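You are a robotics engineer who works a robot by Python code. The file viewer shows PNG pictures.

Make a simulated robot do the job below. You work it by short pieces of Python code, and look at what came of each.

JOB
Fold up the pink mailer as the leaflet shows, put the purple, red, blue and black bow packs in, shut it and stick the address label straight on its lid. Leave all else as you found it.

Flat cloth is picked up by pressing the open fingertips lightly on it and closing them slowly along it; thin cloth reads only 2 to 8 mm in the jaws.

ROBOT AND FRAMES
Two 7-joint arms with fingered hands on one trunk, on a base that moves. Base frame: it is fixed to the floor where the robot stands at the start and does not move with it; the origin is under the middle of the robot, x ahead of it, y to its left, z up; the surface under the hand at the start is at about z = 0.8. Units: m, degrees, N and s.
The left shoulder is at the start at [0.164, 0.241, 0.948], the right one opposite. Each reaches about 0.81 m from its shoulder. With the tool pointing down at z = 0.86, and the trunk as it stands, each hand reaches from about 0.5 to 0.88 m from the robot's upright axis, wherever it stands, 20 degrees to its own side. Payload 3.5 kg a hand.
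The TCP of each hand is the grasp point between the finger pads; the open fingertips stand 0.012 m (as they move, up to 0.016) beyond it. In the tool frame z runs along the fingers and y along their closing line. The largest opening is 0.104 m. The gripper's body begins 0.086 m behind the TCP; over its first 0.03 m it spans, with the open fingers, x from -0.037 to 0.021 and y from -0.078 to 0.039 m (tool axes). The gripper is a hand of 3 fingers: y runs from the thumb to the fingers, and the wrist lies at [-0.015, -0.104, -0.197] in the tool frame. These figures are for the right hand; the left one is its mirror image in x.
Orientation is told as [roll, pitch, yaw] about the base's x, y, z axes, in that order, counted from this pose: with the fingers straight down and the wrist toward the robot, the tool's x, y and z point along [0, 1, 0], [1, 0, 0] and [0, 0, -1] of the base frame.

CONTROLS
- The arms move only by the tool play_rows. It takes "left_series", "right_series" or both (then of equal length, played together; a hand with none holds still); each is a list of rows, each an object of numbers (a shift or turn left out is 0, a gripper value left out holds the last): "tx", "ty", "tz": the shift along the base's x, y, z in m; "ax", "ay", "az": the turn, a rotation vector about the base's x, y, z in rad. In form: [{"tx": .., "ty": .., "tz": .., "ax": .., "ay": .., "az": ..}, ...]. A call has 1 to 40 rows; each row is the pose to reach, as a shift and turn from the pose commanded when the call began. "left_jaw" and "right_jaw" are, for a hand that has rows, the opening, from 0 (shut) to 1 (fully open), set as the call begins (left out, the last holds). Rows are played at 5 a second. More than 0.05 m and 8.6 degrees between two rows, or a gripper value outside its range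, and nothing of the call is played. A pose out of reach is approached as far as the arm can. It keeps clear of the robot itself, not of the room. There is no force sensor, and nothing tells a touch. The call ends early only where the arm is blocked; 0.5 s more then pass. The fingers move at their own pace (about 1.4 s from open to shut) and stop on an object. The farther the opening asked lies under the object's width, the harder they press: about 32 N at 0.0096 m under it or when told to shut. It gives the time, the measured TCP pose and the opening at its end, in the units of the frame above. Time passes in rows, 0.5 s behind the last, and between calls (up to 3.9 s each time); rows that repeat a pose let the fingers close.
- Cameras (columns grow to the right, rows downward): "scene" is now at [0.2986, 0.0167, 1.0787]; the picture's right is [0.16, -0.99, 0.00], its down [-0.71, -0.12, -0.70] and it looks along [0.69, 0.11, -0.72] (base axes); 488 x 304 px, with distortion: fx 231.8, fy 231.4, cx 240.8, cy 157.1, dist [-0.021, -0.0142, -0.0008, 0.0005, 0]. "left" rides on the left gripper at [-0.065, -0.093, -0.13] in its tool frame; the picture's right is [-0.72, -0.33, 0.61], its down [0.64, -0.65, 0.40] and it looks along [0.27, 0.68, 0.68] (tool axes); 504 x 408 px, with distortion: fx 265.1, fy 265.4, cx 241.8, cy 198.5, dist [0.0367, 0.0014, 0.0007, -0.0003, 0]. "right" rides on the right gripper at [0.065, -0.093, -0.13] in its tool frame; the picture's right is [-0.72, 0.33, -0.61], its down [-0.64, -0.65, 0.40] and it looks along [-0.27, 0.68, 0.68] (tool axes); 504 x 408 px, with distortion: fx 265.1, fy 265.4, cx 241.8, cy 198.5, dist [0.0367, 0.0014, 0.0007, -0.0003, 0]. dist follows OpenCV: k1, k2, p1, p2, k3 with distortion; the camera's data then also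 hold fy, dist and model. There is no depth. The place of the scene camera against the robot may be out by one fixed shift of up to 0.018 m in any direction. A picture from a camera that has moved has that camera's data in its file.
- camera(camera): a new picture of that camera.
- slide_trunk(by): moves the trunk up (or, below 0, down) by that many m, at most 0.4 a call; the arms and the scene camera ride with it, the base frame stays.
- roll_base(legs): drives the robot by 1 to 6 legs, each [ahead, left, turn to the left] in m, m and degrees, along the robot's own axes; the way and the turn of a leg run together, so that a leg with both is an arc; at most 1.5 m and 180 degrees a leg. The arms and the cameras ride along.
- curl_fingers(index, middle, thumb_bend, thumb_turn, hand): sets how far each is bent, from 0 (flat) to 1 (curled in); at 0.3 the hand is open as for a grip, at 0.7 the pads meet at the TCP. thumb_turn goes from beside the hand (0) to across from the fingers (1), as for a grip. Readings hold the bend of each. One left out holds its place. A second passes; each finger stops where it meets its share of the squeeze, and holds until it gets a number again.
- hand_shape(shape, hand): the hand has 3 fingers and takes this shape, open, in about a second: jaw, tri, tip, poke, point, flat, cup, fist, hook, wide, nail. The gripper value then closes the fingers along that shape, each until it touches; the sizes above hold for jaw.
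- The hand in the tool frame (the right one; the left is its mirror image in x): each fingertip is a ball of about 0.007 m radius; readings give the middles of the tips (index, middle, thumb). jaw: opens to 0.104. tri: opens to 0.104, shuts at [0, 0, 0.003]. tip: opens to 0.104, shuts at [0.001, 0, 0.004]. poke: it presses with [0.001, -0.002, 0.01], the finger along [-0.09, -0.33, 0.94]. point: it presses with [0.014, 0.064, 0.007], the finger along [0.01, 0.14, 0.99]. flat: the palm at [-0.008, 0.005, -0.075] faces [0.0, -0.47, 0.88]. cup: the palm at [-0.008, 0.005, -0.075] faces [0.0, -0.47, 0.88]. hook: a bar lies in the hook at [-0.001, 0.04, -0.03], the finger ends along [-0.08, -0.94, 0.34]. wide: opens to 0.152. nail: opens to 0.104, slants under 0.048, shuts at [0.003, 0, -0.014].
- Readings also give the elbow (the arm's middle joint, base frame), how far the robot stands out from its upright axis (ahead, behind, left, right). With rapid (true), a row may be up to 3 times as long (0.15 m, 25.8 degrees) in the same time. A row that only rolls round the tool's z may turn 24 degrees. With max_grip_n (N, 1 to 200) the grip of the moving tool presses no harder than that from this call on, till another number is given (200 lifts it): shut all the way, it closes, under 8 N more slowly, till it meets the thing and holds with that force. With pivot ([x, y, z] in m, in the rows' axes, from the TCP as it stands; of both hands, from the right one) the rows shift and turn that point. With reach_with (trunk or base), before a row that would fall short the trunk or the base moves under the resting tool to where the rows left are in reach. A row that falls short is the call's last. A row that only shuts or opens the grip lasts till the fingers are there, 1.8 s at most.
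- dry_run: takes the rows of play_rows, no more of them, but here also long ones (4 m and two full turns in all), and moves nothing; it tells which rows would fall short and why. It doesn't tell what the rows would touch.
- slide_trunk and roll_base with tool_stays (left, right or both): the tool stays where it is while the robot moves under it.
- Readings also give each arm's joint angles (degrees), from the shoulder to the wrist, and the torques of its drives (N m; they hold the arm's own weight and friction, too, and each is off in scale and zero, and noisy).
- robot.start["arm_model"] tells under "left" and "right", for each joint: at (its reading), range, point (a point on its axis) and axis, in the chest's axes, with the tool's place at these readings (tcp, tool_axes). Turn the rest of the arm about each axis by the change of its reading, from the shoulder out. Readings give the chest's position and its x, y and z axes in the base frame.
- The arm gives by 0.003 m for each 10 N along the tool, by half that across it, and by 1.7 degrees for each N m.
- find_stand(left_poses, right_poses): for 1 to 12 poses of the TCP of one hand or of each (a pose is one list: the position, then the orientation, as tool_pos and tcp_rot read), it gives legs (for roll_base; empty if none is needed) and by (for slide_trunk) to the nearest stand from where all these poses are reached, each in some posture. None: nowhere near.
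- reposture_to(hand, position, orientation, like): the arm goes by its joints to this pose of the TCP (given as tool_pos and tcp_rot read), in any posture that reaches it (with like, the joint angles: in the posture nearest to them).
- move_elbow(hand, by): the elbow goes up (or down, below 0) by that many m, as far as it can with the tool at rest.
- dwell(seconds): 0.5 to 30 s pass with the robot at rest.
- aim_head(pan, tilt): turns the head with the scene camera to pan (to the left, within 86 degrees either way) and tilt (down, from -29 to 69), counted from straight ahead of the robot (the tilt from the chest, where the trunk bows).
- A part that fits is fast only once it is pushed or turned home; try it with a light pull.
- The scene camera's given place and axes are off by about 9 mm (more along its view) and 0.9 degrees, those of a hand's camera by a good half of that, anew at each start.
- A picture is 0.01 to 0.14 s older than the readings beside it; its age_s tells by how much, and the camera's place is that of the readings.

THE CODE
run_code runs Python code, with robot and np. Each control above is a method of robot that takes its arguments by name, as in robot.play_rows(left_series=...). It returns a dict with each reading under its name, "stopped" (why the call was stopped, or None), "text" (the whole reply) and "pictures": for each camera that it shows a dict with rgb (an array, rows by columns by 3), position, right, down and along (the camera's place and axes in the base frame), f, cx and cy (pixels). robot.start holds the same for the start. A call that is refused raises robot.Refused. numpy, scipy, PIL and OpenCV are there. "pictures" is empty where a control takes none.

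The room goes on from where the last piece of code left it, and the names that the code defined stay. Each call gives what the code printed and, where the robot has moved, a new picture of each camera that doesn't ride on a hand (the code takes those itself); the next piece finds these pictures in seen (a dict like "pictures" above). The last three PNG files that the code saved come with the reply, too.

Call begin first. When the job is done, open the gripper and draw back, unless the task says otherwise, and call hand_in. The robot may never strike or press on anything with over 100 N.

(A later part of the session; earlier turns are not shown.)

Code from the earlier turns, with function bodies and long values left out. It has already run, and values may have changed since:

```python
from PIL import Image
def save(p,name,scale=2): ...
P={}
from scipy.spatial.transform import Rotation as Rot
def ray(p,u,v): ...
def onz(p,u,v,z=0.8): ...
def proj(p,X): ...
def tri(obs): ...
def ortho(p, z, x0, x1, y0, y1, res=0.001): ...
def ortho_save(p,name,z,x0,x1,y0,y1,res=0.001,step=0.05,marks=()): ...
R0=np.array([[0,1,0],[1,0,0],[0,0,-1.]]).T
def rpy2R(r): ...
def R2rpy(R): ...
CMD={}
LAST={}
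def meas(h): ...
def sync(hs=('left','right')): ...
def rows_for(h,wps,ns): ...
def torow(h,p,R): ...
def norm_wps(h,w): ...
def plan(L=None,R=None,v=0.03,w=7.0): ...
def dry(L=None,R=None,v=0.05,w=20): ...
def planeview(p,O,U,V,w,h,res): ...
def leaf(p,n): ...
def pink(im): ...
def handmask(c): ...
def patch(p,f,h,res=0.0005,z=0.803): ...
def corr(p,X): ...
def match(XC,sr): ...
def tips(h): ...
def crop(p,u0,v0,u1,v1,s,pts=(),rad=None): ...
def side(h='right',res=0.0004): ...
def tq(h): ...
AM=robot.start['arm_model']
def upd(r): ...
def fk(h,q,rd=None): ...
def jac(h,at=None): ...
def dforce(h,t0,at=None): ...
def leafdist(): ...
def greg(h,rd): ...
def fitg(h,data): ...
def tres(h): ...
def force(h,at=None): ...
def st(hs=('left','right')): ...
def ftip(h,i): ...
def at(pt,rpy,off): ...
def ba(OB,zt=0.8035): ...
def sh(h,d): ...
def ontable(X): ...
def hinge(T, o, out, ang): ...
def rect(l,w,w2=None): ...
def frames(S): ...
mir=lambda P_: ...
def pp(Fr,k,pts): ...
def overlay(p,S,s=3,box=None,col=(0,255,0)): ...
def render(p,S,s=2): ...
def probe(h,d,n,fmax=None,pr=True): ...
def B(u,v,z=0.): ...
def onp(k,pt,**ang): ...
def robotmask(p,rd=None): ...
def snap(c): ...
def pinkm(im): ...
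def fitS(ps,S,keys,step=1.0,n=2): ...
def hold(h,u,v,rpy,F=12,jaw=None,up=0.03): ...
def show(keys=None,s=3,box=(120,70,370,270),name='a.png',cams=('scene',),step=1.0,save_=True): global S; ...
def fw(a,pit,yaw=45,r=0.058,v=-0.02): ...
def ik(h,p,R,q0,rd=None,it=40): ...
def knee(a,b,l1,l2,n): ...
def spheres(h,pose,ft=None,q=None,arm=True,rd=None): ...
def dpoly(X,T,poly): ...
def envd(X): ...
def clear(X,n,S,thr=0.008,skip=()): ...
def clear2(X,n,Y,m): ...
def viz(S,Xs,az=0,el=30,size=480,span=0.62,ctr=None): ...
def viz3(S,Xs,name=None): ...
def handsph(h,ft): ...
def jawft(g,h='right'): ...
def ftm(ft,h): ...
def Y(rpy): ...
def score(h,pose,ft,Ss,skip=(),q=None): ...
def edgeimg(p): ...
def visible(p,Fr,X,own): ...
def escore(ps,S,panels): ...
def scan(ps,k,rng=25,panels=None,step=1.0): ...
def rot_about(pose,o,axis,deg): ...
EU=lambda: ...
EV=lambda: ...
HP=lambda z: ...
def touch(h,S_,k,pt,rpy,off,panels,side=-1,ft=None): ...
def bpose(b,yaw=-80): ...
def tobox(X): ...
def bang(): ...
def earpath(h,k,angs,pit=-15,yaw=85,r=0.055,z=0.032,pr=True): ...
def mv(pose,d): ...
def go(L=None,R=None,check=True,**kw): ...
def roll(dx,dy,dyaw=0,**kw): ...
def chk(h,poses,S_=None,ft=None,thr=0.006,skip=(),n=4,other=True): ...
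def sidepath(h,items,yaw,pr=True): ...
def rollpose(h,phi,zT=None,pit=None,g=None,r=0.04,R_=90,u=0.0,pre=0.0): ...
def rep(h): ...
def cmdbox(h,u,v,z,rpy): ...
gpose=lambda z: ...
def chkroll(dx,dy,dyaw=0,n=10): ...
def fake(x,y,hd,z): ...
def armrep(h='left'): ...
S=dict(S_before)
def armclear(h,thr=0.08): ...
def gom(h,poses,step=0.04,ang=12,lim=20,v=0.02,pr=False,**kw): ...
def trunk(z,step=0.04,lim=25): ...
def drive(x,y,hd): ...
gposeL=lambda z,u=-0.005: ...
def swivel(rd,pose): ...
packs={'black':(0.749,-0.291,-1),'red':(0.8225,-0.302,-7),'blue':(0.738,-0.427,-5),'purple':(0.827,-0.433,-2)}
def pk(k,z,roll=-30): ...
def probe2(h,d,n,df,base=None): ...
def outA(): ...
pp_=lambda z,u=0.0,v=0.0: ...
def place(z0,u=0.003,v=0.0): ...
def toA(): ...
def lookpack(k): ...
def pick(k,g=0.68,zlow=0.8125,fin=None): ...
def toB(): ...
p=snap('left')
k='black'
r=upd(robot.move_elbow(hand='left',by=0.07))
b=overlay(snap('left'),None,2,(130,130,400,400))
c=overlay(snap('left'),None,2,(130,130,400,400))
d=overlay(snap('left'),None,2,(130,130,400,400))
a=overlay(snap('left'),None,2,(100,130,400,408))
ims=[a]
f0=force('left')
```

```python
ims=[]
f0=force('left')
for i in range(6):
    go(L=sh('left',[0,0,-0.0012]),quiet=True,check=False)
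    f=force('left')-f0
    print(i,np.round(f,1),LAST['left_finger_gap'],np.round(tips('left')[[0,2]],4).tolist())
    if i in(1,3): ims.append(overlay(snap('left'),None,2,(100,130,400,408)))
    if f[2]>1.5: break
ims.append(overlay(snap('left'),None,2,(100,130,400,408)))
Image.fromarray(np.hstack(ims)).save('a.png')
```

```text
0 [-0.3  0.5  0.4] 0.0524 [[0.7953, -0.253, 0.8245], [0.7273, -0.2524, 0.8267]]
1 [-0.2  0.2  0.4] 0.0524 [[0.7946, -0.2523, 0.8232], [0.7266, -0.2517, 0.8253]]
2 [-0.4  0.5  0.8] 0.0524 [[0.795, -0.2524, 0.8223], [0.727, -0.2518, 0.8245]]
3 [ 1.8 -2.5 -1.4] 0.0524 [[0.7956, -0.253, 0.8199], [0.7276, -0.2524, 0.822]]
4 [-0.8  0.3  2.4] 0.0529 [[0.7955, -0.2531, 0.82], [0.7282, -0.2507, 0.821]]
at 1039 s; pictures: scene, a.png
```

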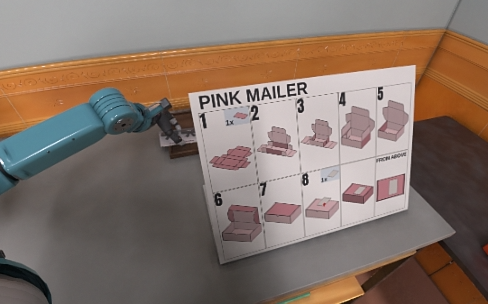

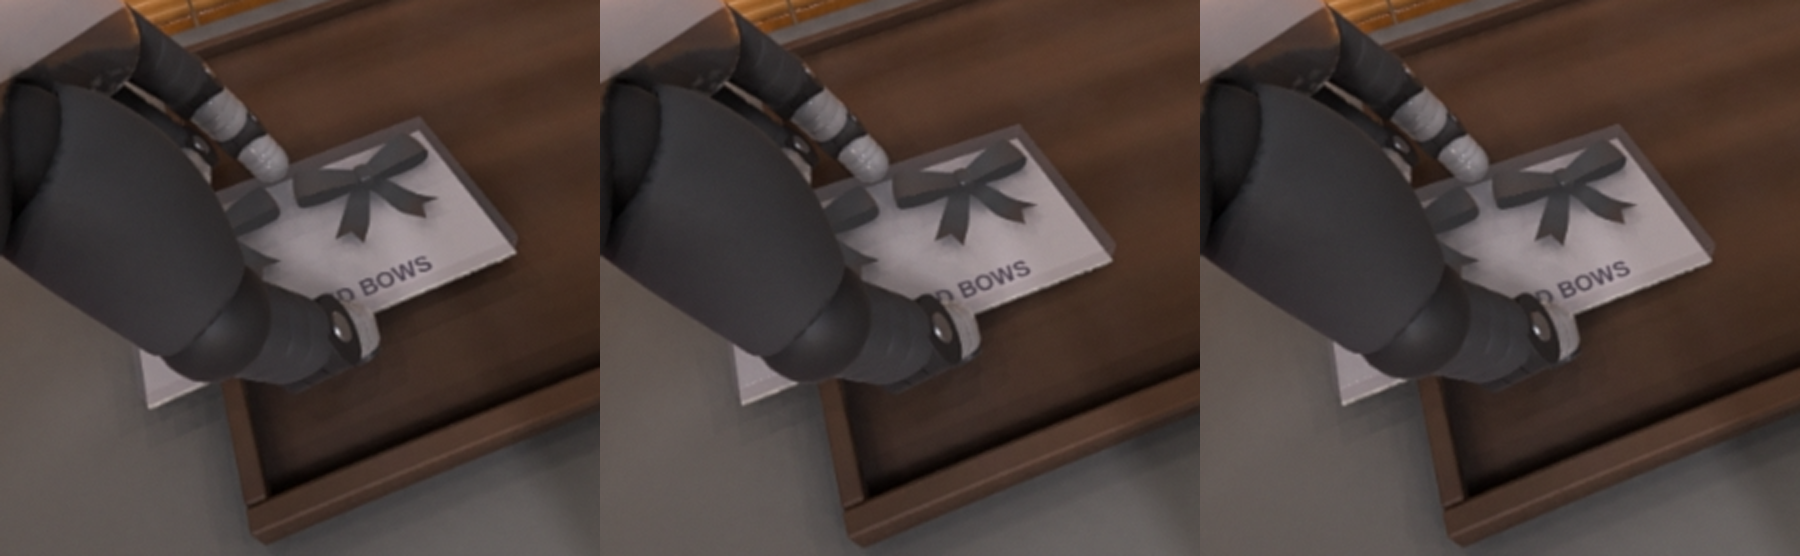

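```python
go(L=(None,None),lj=0.62,quiet=True,hold=3,check=False)
print(tips('left')[[0,2]])
f0=force('left')
for i in range(3):
    go(L=sh('left',[0,0,-0.001]),quiet=True,check=False)
    f=force('left')-f0
    print(i,np.round(f,1),LAST['left_finger_gap'],np.round(tips('left')[[0,2]],4).tolist())
    if f[2]>1.8 or tips('left')[0][2]<0.8172: break
a=overlay(snap('left'),None,2,(100,130,400,408))
go(L=(None,None),lj=0.0,max_grip_n=7,hold=4,v=0.002); print(tips('left')[[0,2]])
b=overlay(snap('left'),None,2,(100,130,400,408))
go(L=sh('left',[0,0,0.012]),v=0.005)
upd(robot.dwell(seconds=3)); print(LAST['left_finger_gap'],np.round(tips('left')[[0,2]],4).tolist())
c=overlay(snap('left'),None,2,(100,130,400,408))
Image.fromarray(np.hstack([a,b,c])).save('a.png')
```

```text
[[ 0.8032 -0.2535  0.8187]
 [ 0.7231 -0.2516  0.8199]]
0 [-1.   1.1  0.9] 0.065 [[0.8026, -0.2531, 0.8182], [0.7225, -0.2512, 0.8194]]
1 [-1.   0.9  0.6] 0.065 [[0.8035, -0.2524, 0.8179], [0.7234, -0.2505, 0.8191]]
2 [-0.4  0.8  1.3] 0.0651 [[0.8036, -0.2524, 0.8176], [0.7235, -0.2505, 0.8186]]
left [0.7632, -0.2512, 0.8205] [-30.0, -0.2, -1.8] err [-0.4 -1.2 -0.5] F [-1.  1.  2.] gap 0.0515 q [ -6  63  16 112  37 -58  84] 
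[[ 0.7949 -0.254   0.8167]
 [ 0.7276 -0.2521  0.8183]]
left [0.7643, -0.2505, 0.8314] [-30.0, -0.2, -1.8] err [ 0.7 -0.5 -1.6] F [0.1 0.4 0.7] gap 0.0515 q [ -6  64  18 113  39 -59  83] 
0.0515 [[0.796, -0.2534, 0.8275], [0.7287, -0.2515, 0.8291]]
at 1048 s; pictures: scene, a.png
```

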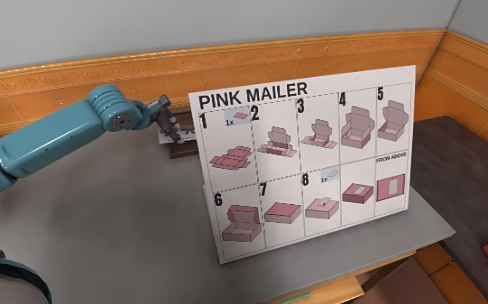

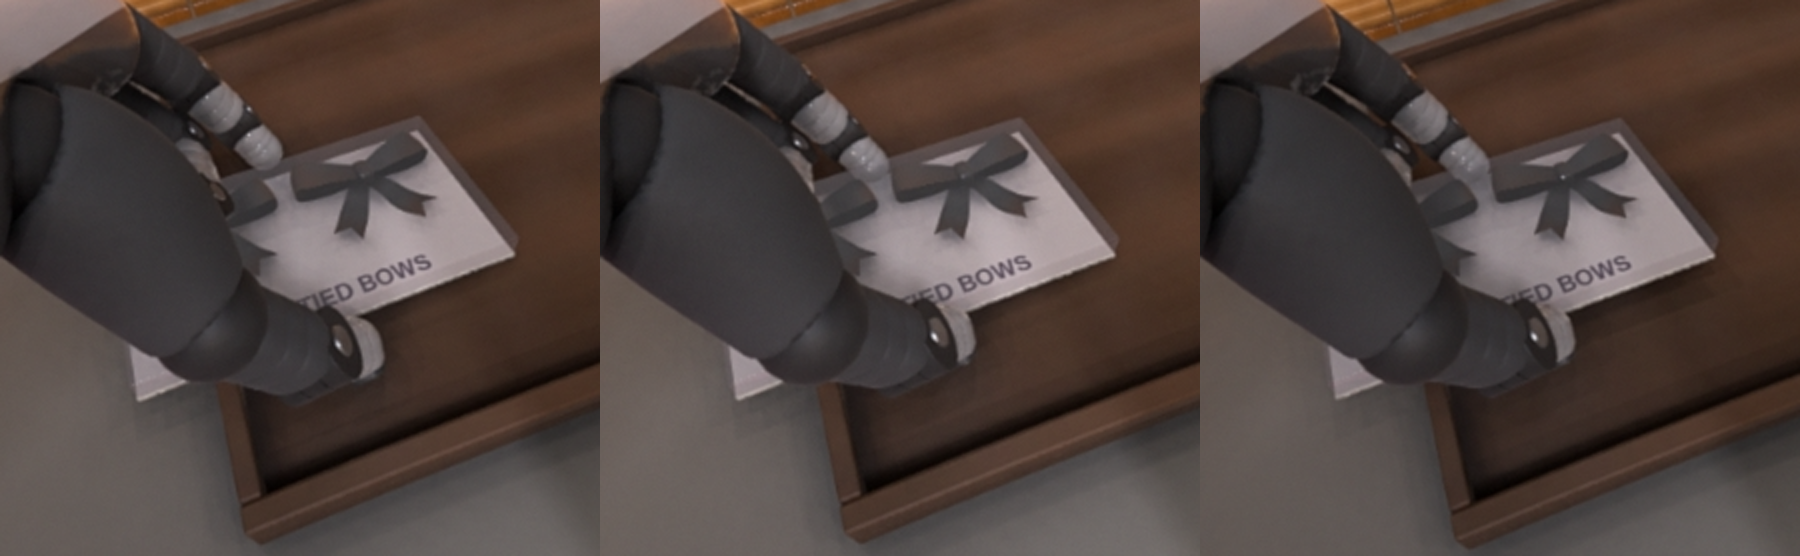

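```python
go(L=sh('left',[0,0,0.015]),v=0.008)
go(L=([0.74,-0.17,0.846],[-30,0,-20]),v=0.015)
upd(robot.dwell(seconds=3)); print(LAST['left_finger_gap'])
a=overlay(snap('left'),None,2,(100,130,400,408))
assert LAST['left_finger_gap']>0.045
gom('left',[([0.76,-0.21,0.96],[-30,0,-35])])
upd(robot.dwell(seconds=3)); print(LAST['left_finger_gap'])
b=overlay(snap('left'),None,2,(100,130,400,408))
Image.fromarray(np.hstack([a,b])).save('a.png')
```

```text
left [0.7627, -0.2504, 0.8466] [-29.9, -0.3, -1.7] err [-0.9 -0.4 -1.4] F [-0.2  0.5  0.7] gap 0.0515 q [ -6  65  20 115  40 -61  83] 
left [0.7399, -0.1713, 0.8446] [-30.0, -0.2, -20.0] err [-0.1 -1.3 -1.4] F [ 0.6 -0.7 -0.5] gap 0.0519 q [-28  55  48 112  70 -54  40] 
0.0519
left [0.7599, -0.2103, 0.9593] [-29.9, -0.1, -35.1] err [-0.1 -0.3 -0.7] F [ 0.3 -0.2 -0.6] gap 0.0519 q [-19  74  51  99  92 -65  25] 
  elbow [0.551, 0.1261, 1.0329] {'upper/DR': 41, 'fore/DR': 54}
0.0519
at 1060 s; pictures: scene, a.png
```

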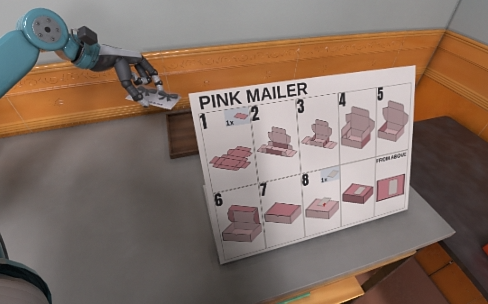

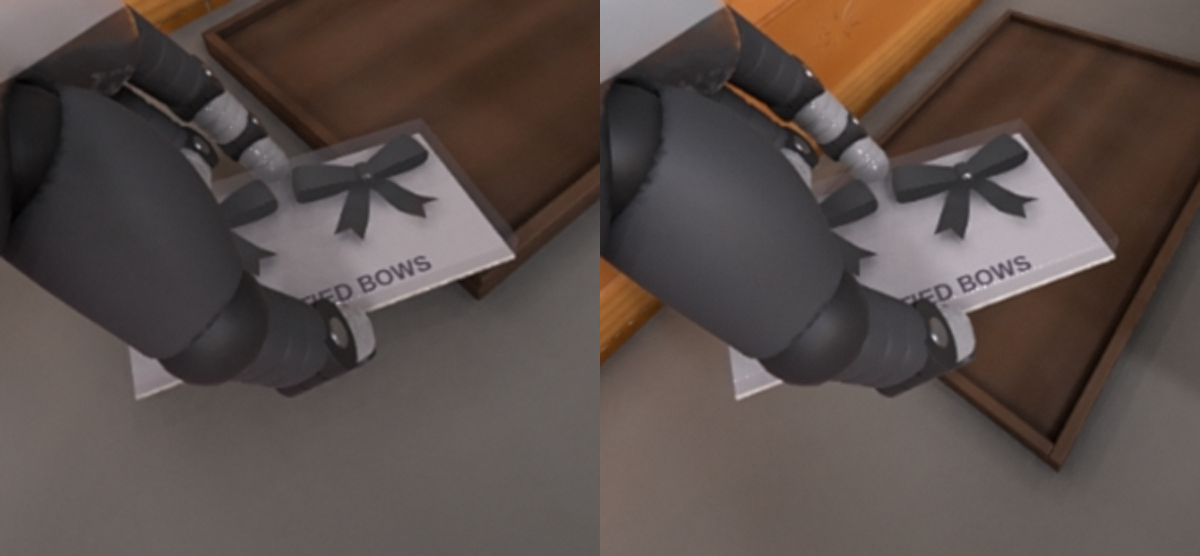

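```python
toB()
print(S, LAST['left_finger_gap'])
```

```text
chest [0.0767, -0.1283, 1.312]
roll clear {}
base [-0.1539, -0.0452, -54.8] None
roll clear {}
base [-0.1559, -0.0514, -25.1] None
roll clear {}
base [-0.1597, 0.2779, -24.9] None
left [0.4418, 0.44, 1.1631] [-29.8, -0.2, -3.4] err [ 0.5 -1.9  1.1] F [ 0.6  0.1 -0.5] gap 0.0513 q [ 17  63  11 111  67 -76  48] 
  elbow [0.1458, 0.6991, 1.1884] {}
chest [-0.1022, 0.2496, 1.1368]
{'x': 0.4702, 'y': 0.4206, 'yaw': -3.0, 'F': 87.0, 'FL': 90.0, 'FR': 90.0, 'B': 89.0, 'lid': -6.0, 'DL': 0.0, 'BL': 90.0, 'BR': 90.0, 'R': 90.0, 'R1': 90.0, 'R2': 90.0, 'L': 90.0, 'L1': 90.0, 'L2': 90.0}
{'x': 0.4702, 'y': 0.4206, 'yaw': -3.0, 'F': 87.0, 'FL': 90.0, 'FR': 90.0, 'B': 89.0, 'lid': -6.0, 'DL': 0.0, 'BL': 90.0, 'BR': 90.0, 'R': 90.0, 'R1': 90.0, 'R2': 90.0, 'L': 90.0, 'L1': 90.0, 'L2': 90.0} 0.0513
at 1078 s; pictures: scene, b.png, c.png
```

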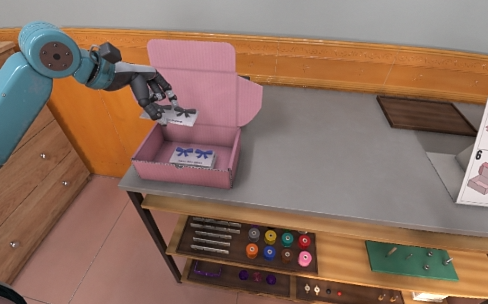

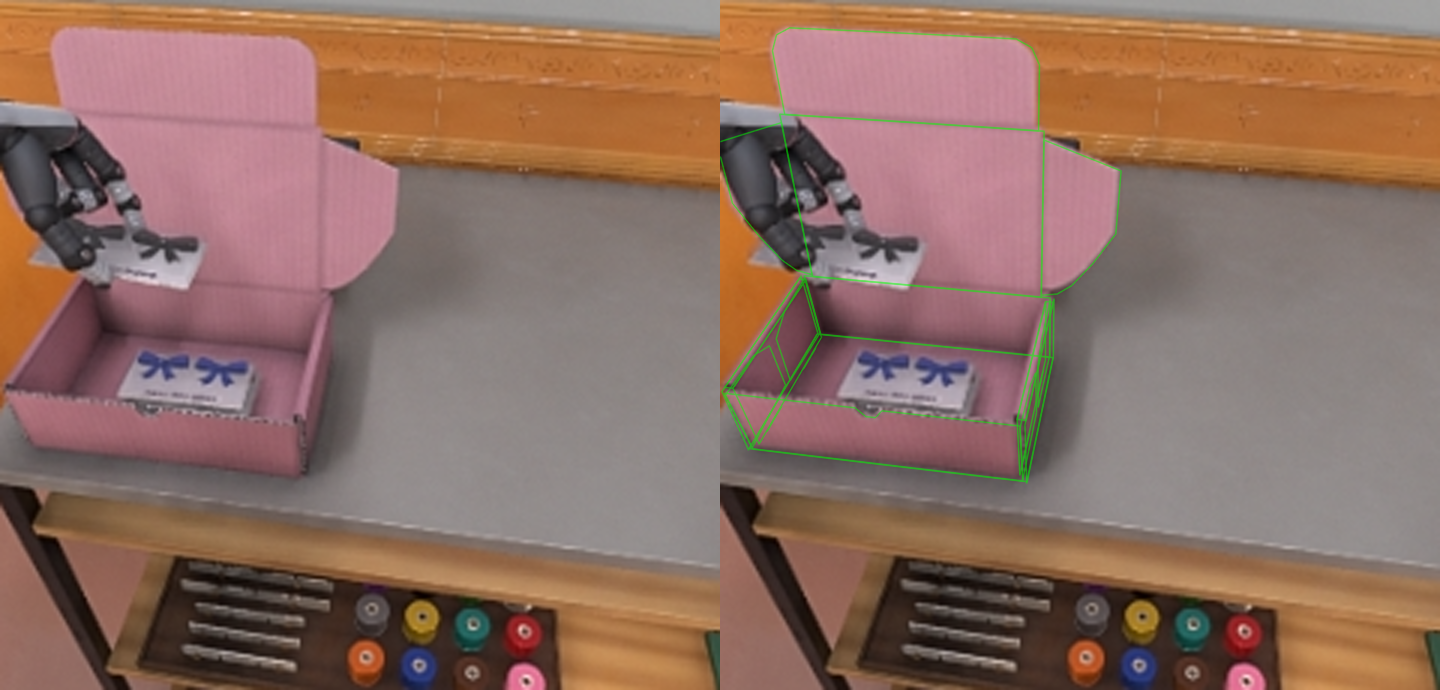

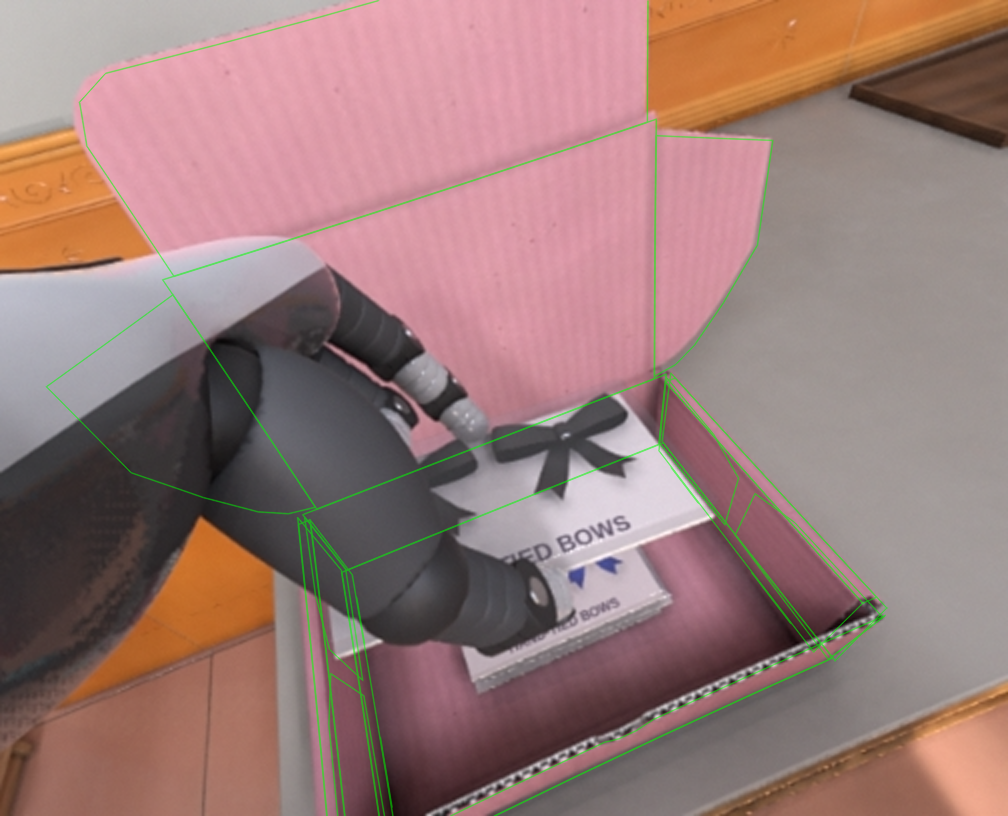

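```python
place(0.035)
st()
```

```text
left [0.4738, 0.421, 0.8501] [-29.9, -0.2, -3.2] err [ 0.5 -1.4 -2.4] F [-0.8  0.6  0.7] gap 0.0513 q [  8  50  12 109  56 -61  40] 
  elbow [0.133, 0.6634, 0.9463] {'flange/F': 66, 'flange/L1': 71, 'flange/L2': 71, 'flange/L': 74}
left probe 6 steps df 1.9 tips [[0.5056, 0.4179, 0.8366], [0.4383, 0.4213, 0.8381]]
left [0.4417, 0.4434, 0.9751] [-29.9, -0.3, -3.1] err [ 0.3 -0.7 -0.4] F [0.  0.4 0.2] gap 0.0715 q [  7  59  28 120  68 -78  47] 
  elbow [0.1481, 0.6896, 0.9885] {}
left [0.4417, 0.4434, 0.9751] [-29.9, -0.3, -3.1] err [ 0.3 -0.7 -0.4] F [0.  0.4 0.2] gap 0.0715 q [  7  59  28 120  68 -78  47] 
right [0.0599, -0.1928, 1.0736] [-0.1, -14.9, 5.8] err [ 1.1 -0.9 -0.6] F [ 0.2 -0.9 -0.7] gap 0.0397 q [ 65 112 -39 133 115 -42  -5] leaf 0.43
at 1090 s; pictures: scene, a.png
```

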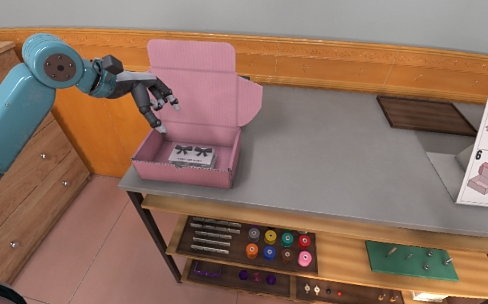

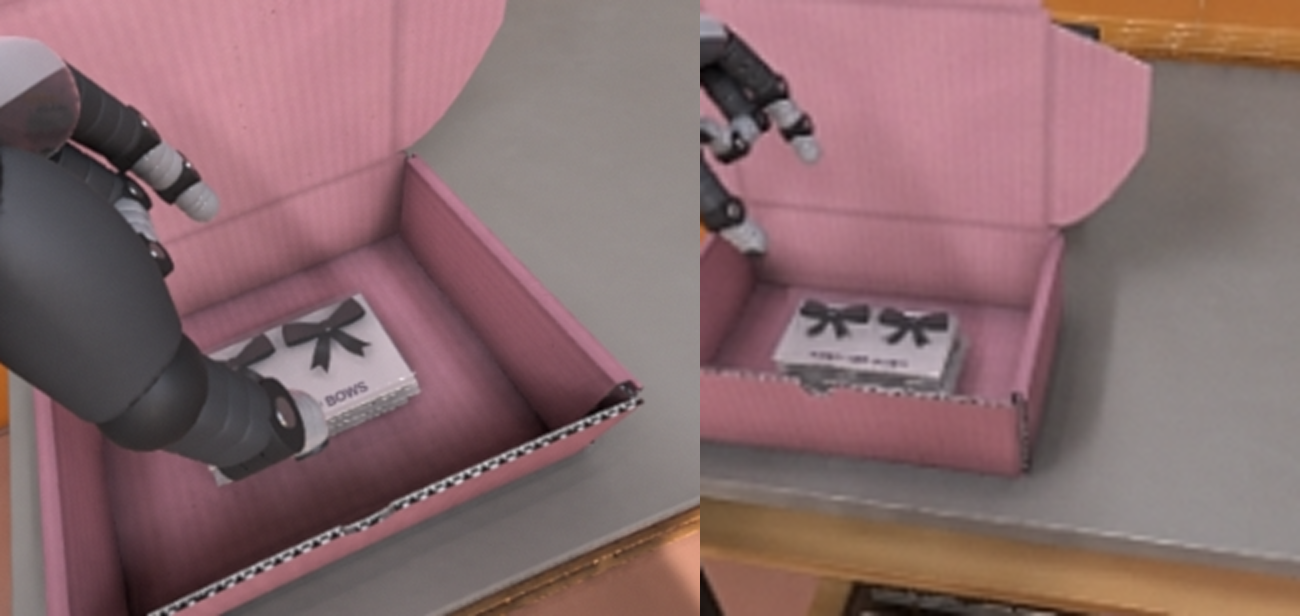

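```python
for i,k in enumerate(['leaf1','leaf2','leaf3']):
    save(P[k],'abc'[i]+'.png',2.5)
```

```text
Traceback (most recent call last):
  File "code125", line 2, in <module>
    save(P[k],'abc'[i]+'.png',2.5)
    ~~~~^^^^^^^^^^^^^^^^^^^^^^^^^^
  File "code1", line 6, in save
    im=Image.fromarray(p['rgb']); im=im.resize((im.width*scale,im.height*scale),Image.LANCZOS); im.save(name)
                                     ~~~~~~~~~^^^^^^^^^^^^^^^^^^^^^^^^^^^^^^^^^^^^^^^^^^^^^^^^
TypeError: 'float' object cannot be interpreted as an integer
at 1090 s; pictures: none, as the robot has not moved
```

```python
for i,k in enumerate(['leaf1','leaf2','leaf3']):
    save(P[k],'abc'[i]+'.png',3)
```

```text
at 1090 s; pictures: a.png, b.png, c.png
```

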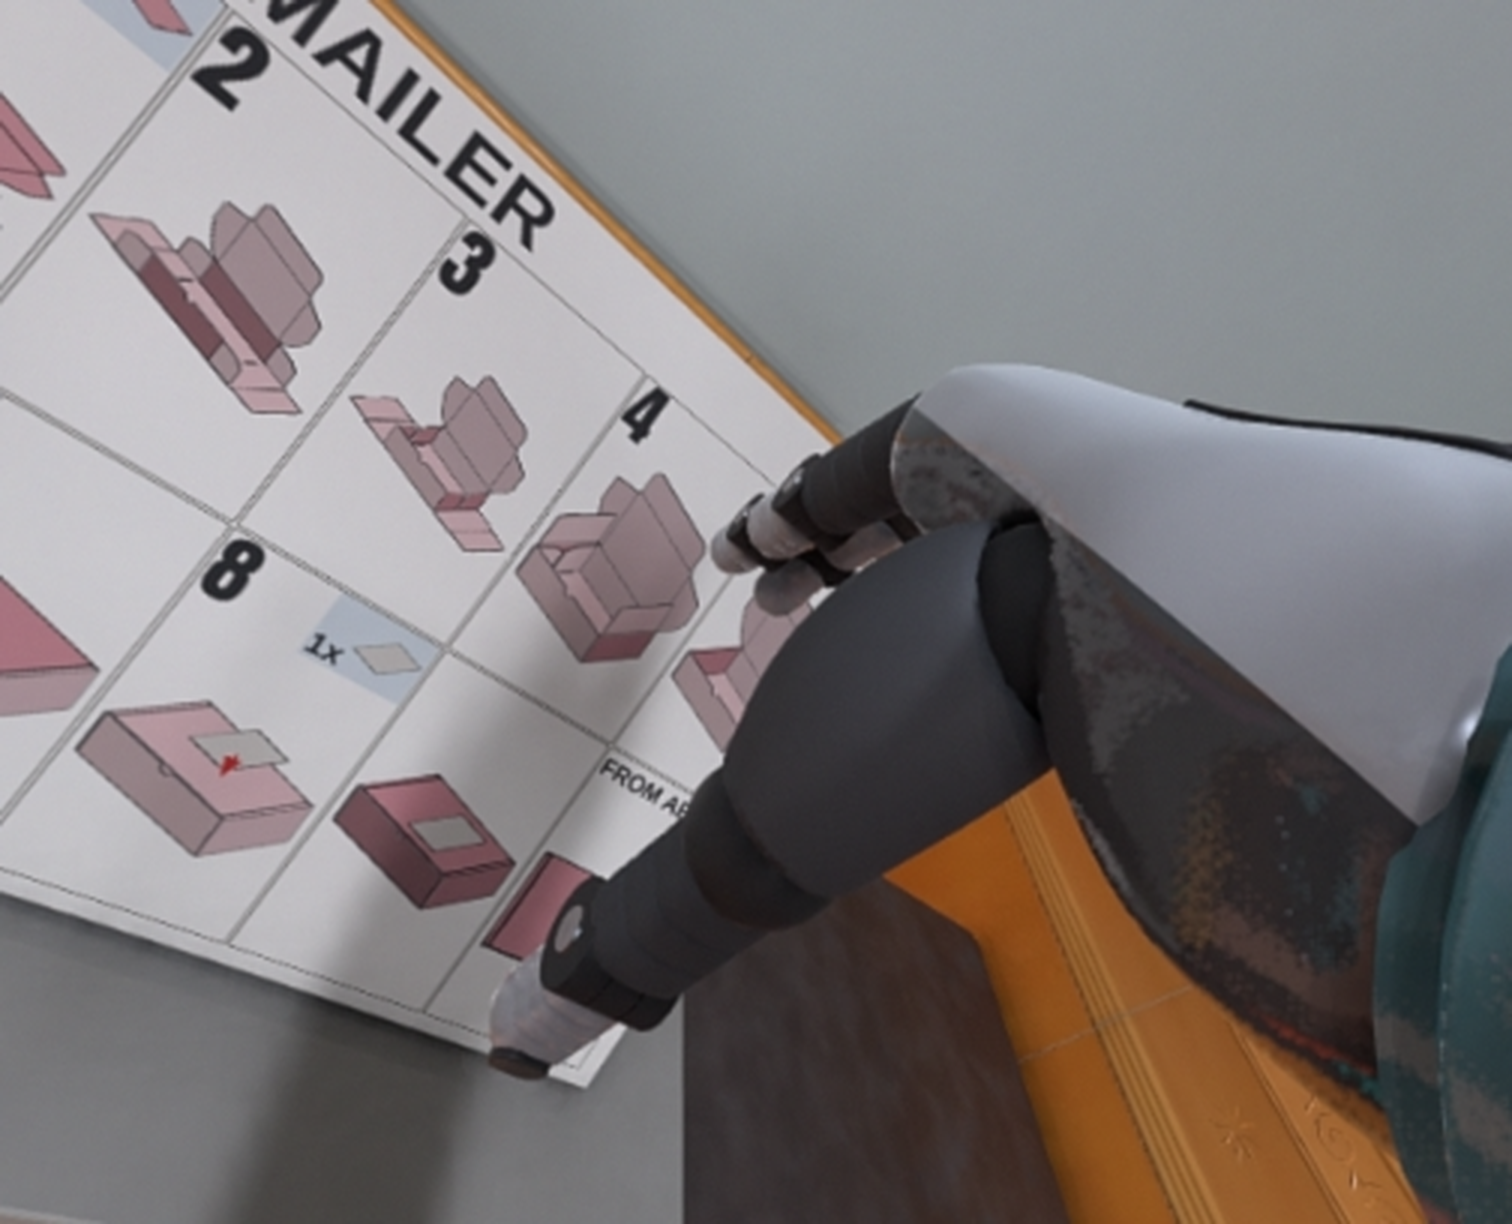

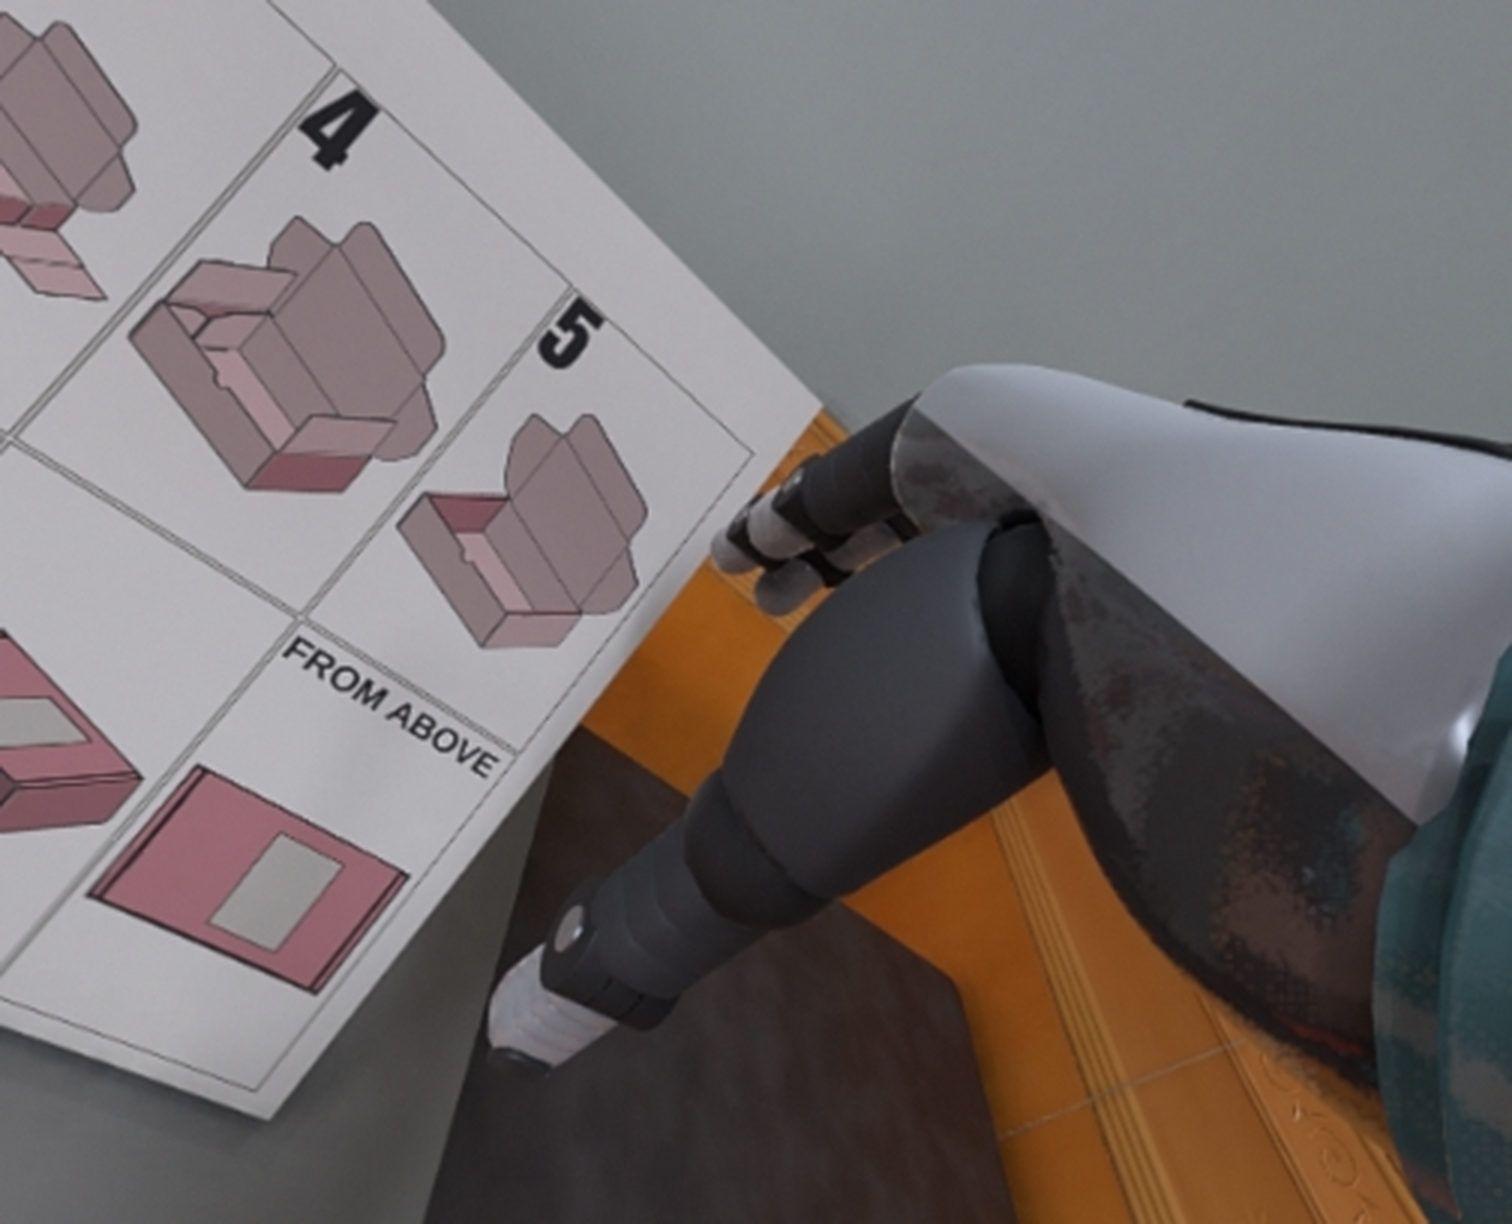

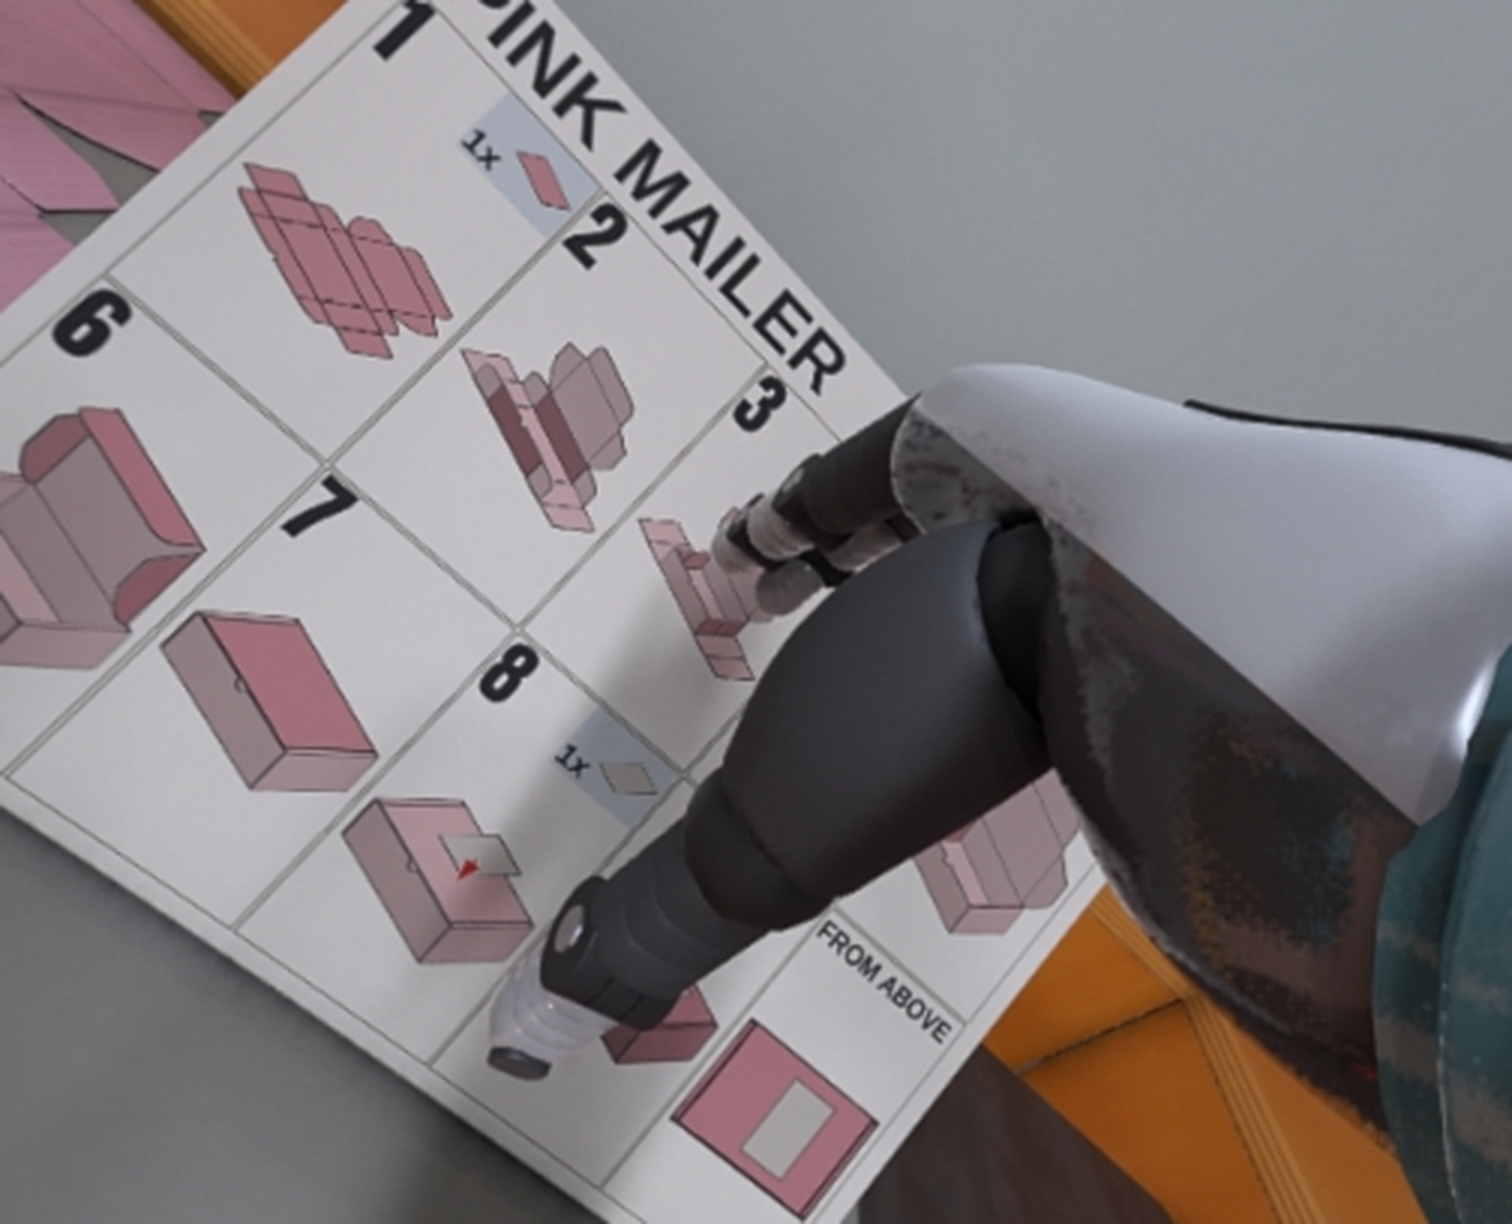

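```python
print(LAST['chest position'],LAST['robot x, y, heading'])
gom('left',[(B(-0.12,0.06,0.22),Y([-30,0,0])),(B(-0.16,0.10,0.28),Y([-30,-10,-10]))],lj=0.5,max_grip_n=200)
drive(-0.16,0.278,-3)
drive(-0.14,0.45,-3)
upd(robot.aim_head(pan=0,tilt=35))
st()
print(LAST['chest position'],LAST['robot x, y, heading'])
for h in('left','right'): print(h,np.round(fk(h,LAST[h+'_joint angles'])[2],3), AM[h]['range'])
```

```text
[-0.1018, 0.2499, 1.1384] [-0.1597, 0.2783, -25.0]
left [0.3153, 0.5302, 1.0813] [-29.8, -10.3, -13.0] err [-0.4  1.4 -0.7] F [ 0.1 -0.7 -1. ] gap 0.0518 q [ -6  52  77 130  96 -99  32] 
  elbow [0.087, 0.707, 0.9754] {}
roll clear {}
base [-0.1629, 0.2769, -2.7] None
roll clear {}
base [-0.1409, 0.4499, -2.9] None
left [0.208, 0.8648, 1.0822] [-29.9, -10.2, 9.4] err [0.  0.  0.2] F [ 1.5 -0.8 -1.5] gap 0.0518 q [ -6  52  77 130  96 -99  32] 
right [0.2459, 0.1003, 1.0718] [-0.1, -14.9, 28.1] err [ 0.   0.1 -0.2] F [ 0.2 -0.7 -0.7] gap 0.0397 q [ 65 112 -39 133 115 -41  -5] leaf 0.45
[-0.0724, 0.4483, 1.1393] [-0.1409, 0.4504, -2.9]
left [[-0.044  0.621  1.136]
 [-0.041  0.688  1.136]
 [-0.053  0.759  1.082]
 [-0.069  0.943  0.976]
 [-0.024  0.966  1.055]
 [ 0.06   0.953  1.224]
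 [ 0.102  0.938  1.192]] [[-66.0, 170.0], [-23.0, 147.0], [-147.0, 147.0], [2.0, 144.0], [-164.0, 164.0], [-115.0, 115.0], [-172.0, 172.0]]
right [[-0.061  0.274  1.136]
 [-0.065  0.207  1.136]
 [-0.096  0.125  1.156]
 [-0.144 -0.076  1.21 ]
 [-0.052 -0.063  1.225]
 [ 0.119  0.017  1.236]
 [ 0.158  0.037  1.202]] [[-66.0, 170.0], [-23.0, 147.0], [-147.0, 147.0], [2.0, 144.0], [-164.0, 164.0], [-115.0, 115.0], [-172.0, 172.0]]
at 1100 s; pictures: scene
```

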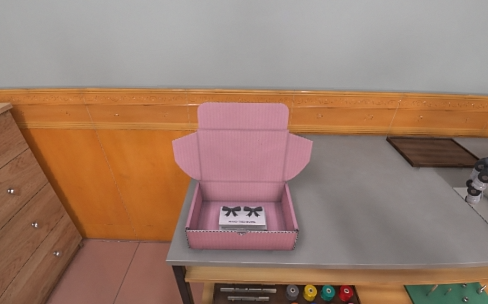

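```python
show(['x','y','yaw','lid'],box=(150,80,340,270),s=4,name='b.png')
def W_(**k):
    s=dict(S); s.update(k); return s
def pinch(S_,k,pt,e,lag=0,back=0):
    Fr=frames(S_); M=Fr[k][:3,:3]; p=pp(Fr,k,[pt])[0]
    y=-M[:,2]; z=-M[:,0]*np.cos(np.radians(e))+M[:,1]*np.sin(np.radians(e)); R=np.c_[np.cross(y,z),y,z]
    R=Rot.from_rotvec(M[:,1]*np.radians(lag)).as_matrix()@R   # +lag: hand turned less than the panel
    return (p-R@[0,0,0.002+back],R)
def R2rpy(R): return np.round(Rot.from_matrix(R@R0.T).as_euler('xyz',degrees=True),1)
def follow(h,poses,q0=None,Ss=None,ft=None,thr=0.01,skip=()):
    q=np.array(LAST[h+'_joint angles'] if q0 is None else q0,float); out=[]
    for i,pose in enumerate(poses):
        X,n,q,err=spheres(h,pose,ft,q)
        c=clear(X,n,Ss[i] if Ss else S,thr,skip)
        print(np.round(pose[0],3),R2rpy(pose[1]),'q',np.round(q).astype(int),'e%.1f'%(err*1000),c)
        out.append(X)
    return out
for e in (30,60,90):
    print('e',e)
    Ss=[W_(T=t,lid=l) for t,l in((0,-6),(25,0),(50,5),(75,5),(103,5))]
    ps=[pinch(s,'T',(0.046,-0.09),e) for s in Ss]
    Xs=follow('right',ps,Ss=Ss,ft=jawft(0.03))
    print(dry(R=ps,v=0.15,w=25)[:600])
```

```text
{'x': 0.4732, 'y': 0.4212, 'yaw': -3.3, 'F': 87.0, 'FL': 90.0, 'FR': 90.0, 'B': 89.0, 'lid': -6.3, 'DL': 0.0, 'BL': 90.0, 'BR': 90.0, 'R': 90.0, 'R1': 90.0, 'R2': 90.0, 'L': 90.0, 'L1': 90.0, 'L2': 90.0}
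e 30
[0.573 0.324 1.076] [30.   7.  -3.3] q [ 97  11 -43  44  61 -78  36] e0.5 {'midtip/T': 0, 'idxtip/T': 0, 'thtip/T': -1}
[0.532 0.327 1.073] [ 30.  -24.   -3.3] q [ 76  30 -44  96  41 -61  55] e0.0 {'midtip/T': 0, 'idxtip/T': 0, 'thtip/T': -1}
[0.499 0.329 1.057] [ 30.  -54.   -3.3] q [ 55  36 -45 112  -3 -37  71] e0.0 {'midtip/T': 0, 'idxtip/T': 0, 'thtip/T': -1}
[0.491 0.329 1.038] [ 30.  -79.   -3.3] q [ 30  11 -17 103 -73   4  99] e0.2 {'midtip/T': 0, 'idxtip/T': 0, 'thtip/T': -1}
[0.492 0.329 1.015] [-150.   -73.   176.7] q [ 34 -12  10  72 -45  60  40] e0.1 {'cam/F': -6, 'cam/FR': 4, 'cam/R': 6, 'cam/R1': 6, 'cam/R2': 6, 'midtip/T': 0, 'idxtip/T': 0, 'thtip/T': -1}
every row is in reach
e 60
[0.573 0.324 1.075] [60.   7.  -3.3] q [ 84  21 -38  56  81 -62  43] e0.1 {'midtip/T': 0, 'idxtip/T': 0, 'thtip/T': -1}
[0.532 0.326 1.072] [ 60.  -24.   -3.3] q [ 65  32 -37  87  75 -35  34] e0.0 {'midtip/T': 0, 'idxtip/T': 0, 'thtip/T': -1}
[0.5   0.328 1.057] [ 60.  -54.   -3.3] q [ 49  31 -30  93 114 -16 -32] e0.1 {'midtip/T': 0, 'idxtip/T': 0, 'thtip/T': -1}
[0.492 0.328 1.038] [ 60.  -79.   -3.3] q [ 41  13 -12  80 135 -42 -87] e0.0 {'midtip/T': 0, 'idxtip/T': 0, 'thtip/T': -1}
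[0.493 0.328 1.015] [-120.   -73.   176.7] q [  53    6   -6   46  144  -79 -125] e0.1 {'midtip/T': 0, 'idxtip/T': 0, 'thtip/T': -1}
every row is in reach
e 90
[0.573 0.323 1.074] [90.   7.  -3.3] q [ 71  24 -37  61 109 -41  36] e0.2 {'midtip/T': 0, 'idxtip/T': 0, 'thtip/T': -1}
[0.533 0.326 1.071] [ 90.  -24.   -3.3] q [ 59  21 -25  67 127 -40 -12] e0.1 {'midtip/T': 0, 'idxtip/T': 0, 'thtip/T': -1}
[0.501 0.327 1.056] [ 90.  -54.   -3.3] q [ 56  14 -16  56 140 -60 -55] e0.0 {'midtip/T': 0, 'idxtip/T': 0, 'thtip/T': -1}
[0.493 0.328 1.038] [ 90.  -79.   -3.3] q [ 73   7 -14  16 142 -92 -90] e0.4 {'midtip/T': 0, 'idxtip/T': 0, 'thtip/T': -1}
[0.494 0.328 1.016] [-90.  -73.  176.7] q [  80    5  -16    2  138 -109 -119] e42.6 {'midtip/T': 0, 'idxtip/T': 0, 'thtip/T': -1}
right hand would fall short: row 10, 11 (row 10: the arm is stretched; short by 0.011 m and 15.0 degrees; the last pose is in reach with the trunk moved by -0.15 m; with reach_with the robot looks for a place from which the rows are in reach)
at 1100 s; pictures: scene, b.png
```

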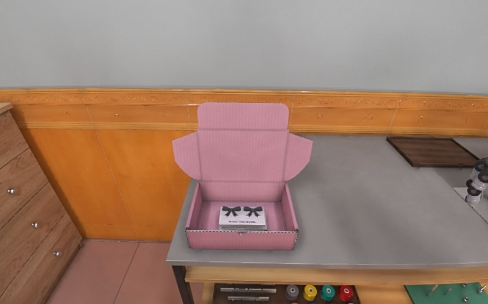

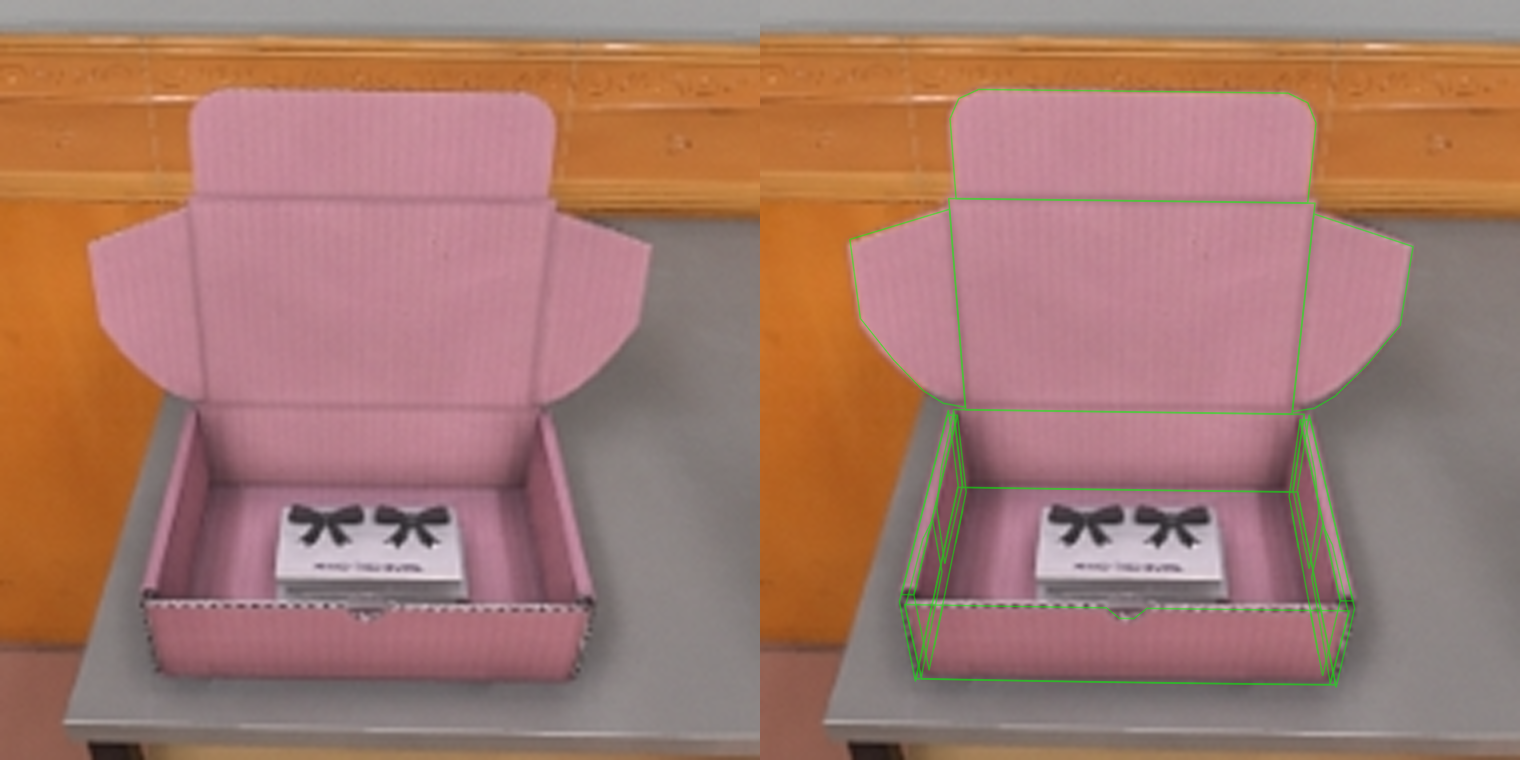

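```python
PT=(0.046,-0.088); E=55
p0=pinch(S,'T',PT,E); pre=pinch(S,'T',PT,E,back=0.07)
chk('right',[mv(pre,[-0.1,-0.05,0.03]),pre,p0],ft=jawft(0.4),thr=0.015)
gom('right',[mv(pre,[-0.1,-0.05,0.03]),pre],rj=0.4,max_grip_n=15)
gom('right',[pinch(S,'T',PT,E,back=0.03)])
Image.fromarray(overlay(snap('right'),S,2)).save('a.png')
Image.fromarray(overlay(snap('scene'),S,4,(150,50,380,270))).save('b.png')
```

```text
right clear {} arms (482, 'upper', 'upper')
right [0.5756, 0.2692, 1.1158] [55.1, 7.4, -3.0] err [-0.4  1.2  1. ] F [ 0.2  0.7 -0.6] gap 0.0399 q [ 94  21 -37  44  82 -71  34] leaf 0.41
  elbow [0.2191, 0.1008, 1.1229] {}
right [0.5747, 0.301, 1.0922] [55.2, 7.3, -3.1] err [-0.3  0.1  0.1] F [ 1.8  1.2 -1.4] gap 0.0399 q [ 89  20 -38  50  80 -68  39] leaf 0.42
  elbow [0.22, 0.107, 1.1] {}
at 1110 s; pictures: scene, a.png, b.png
```

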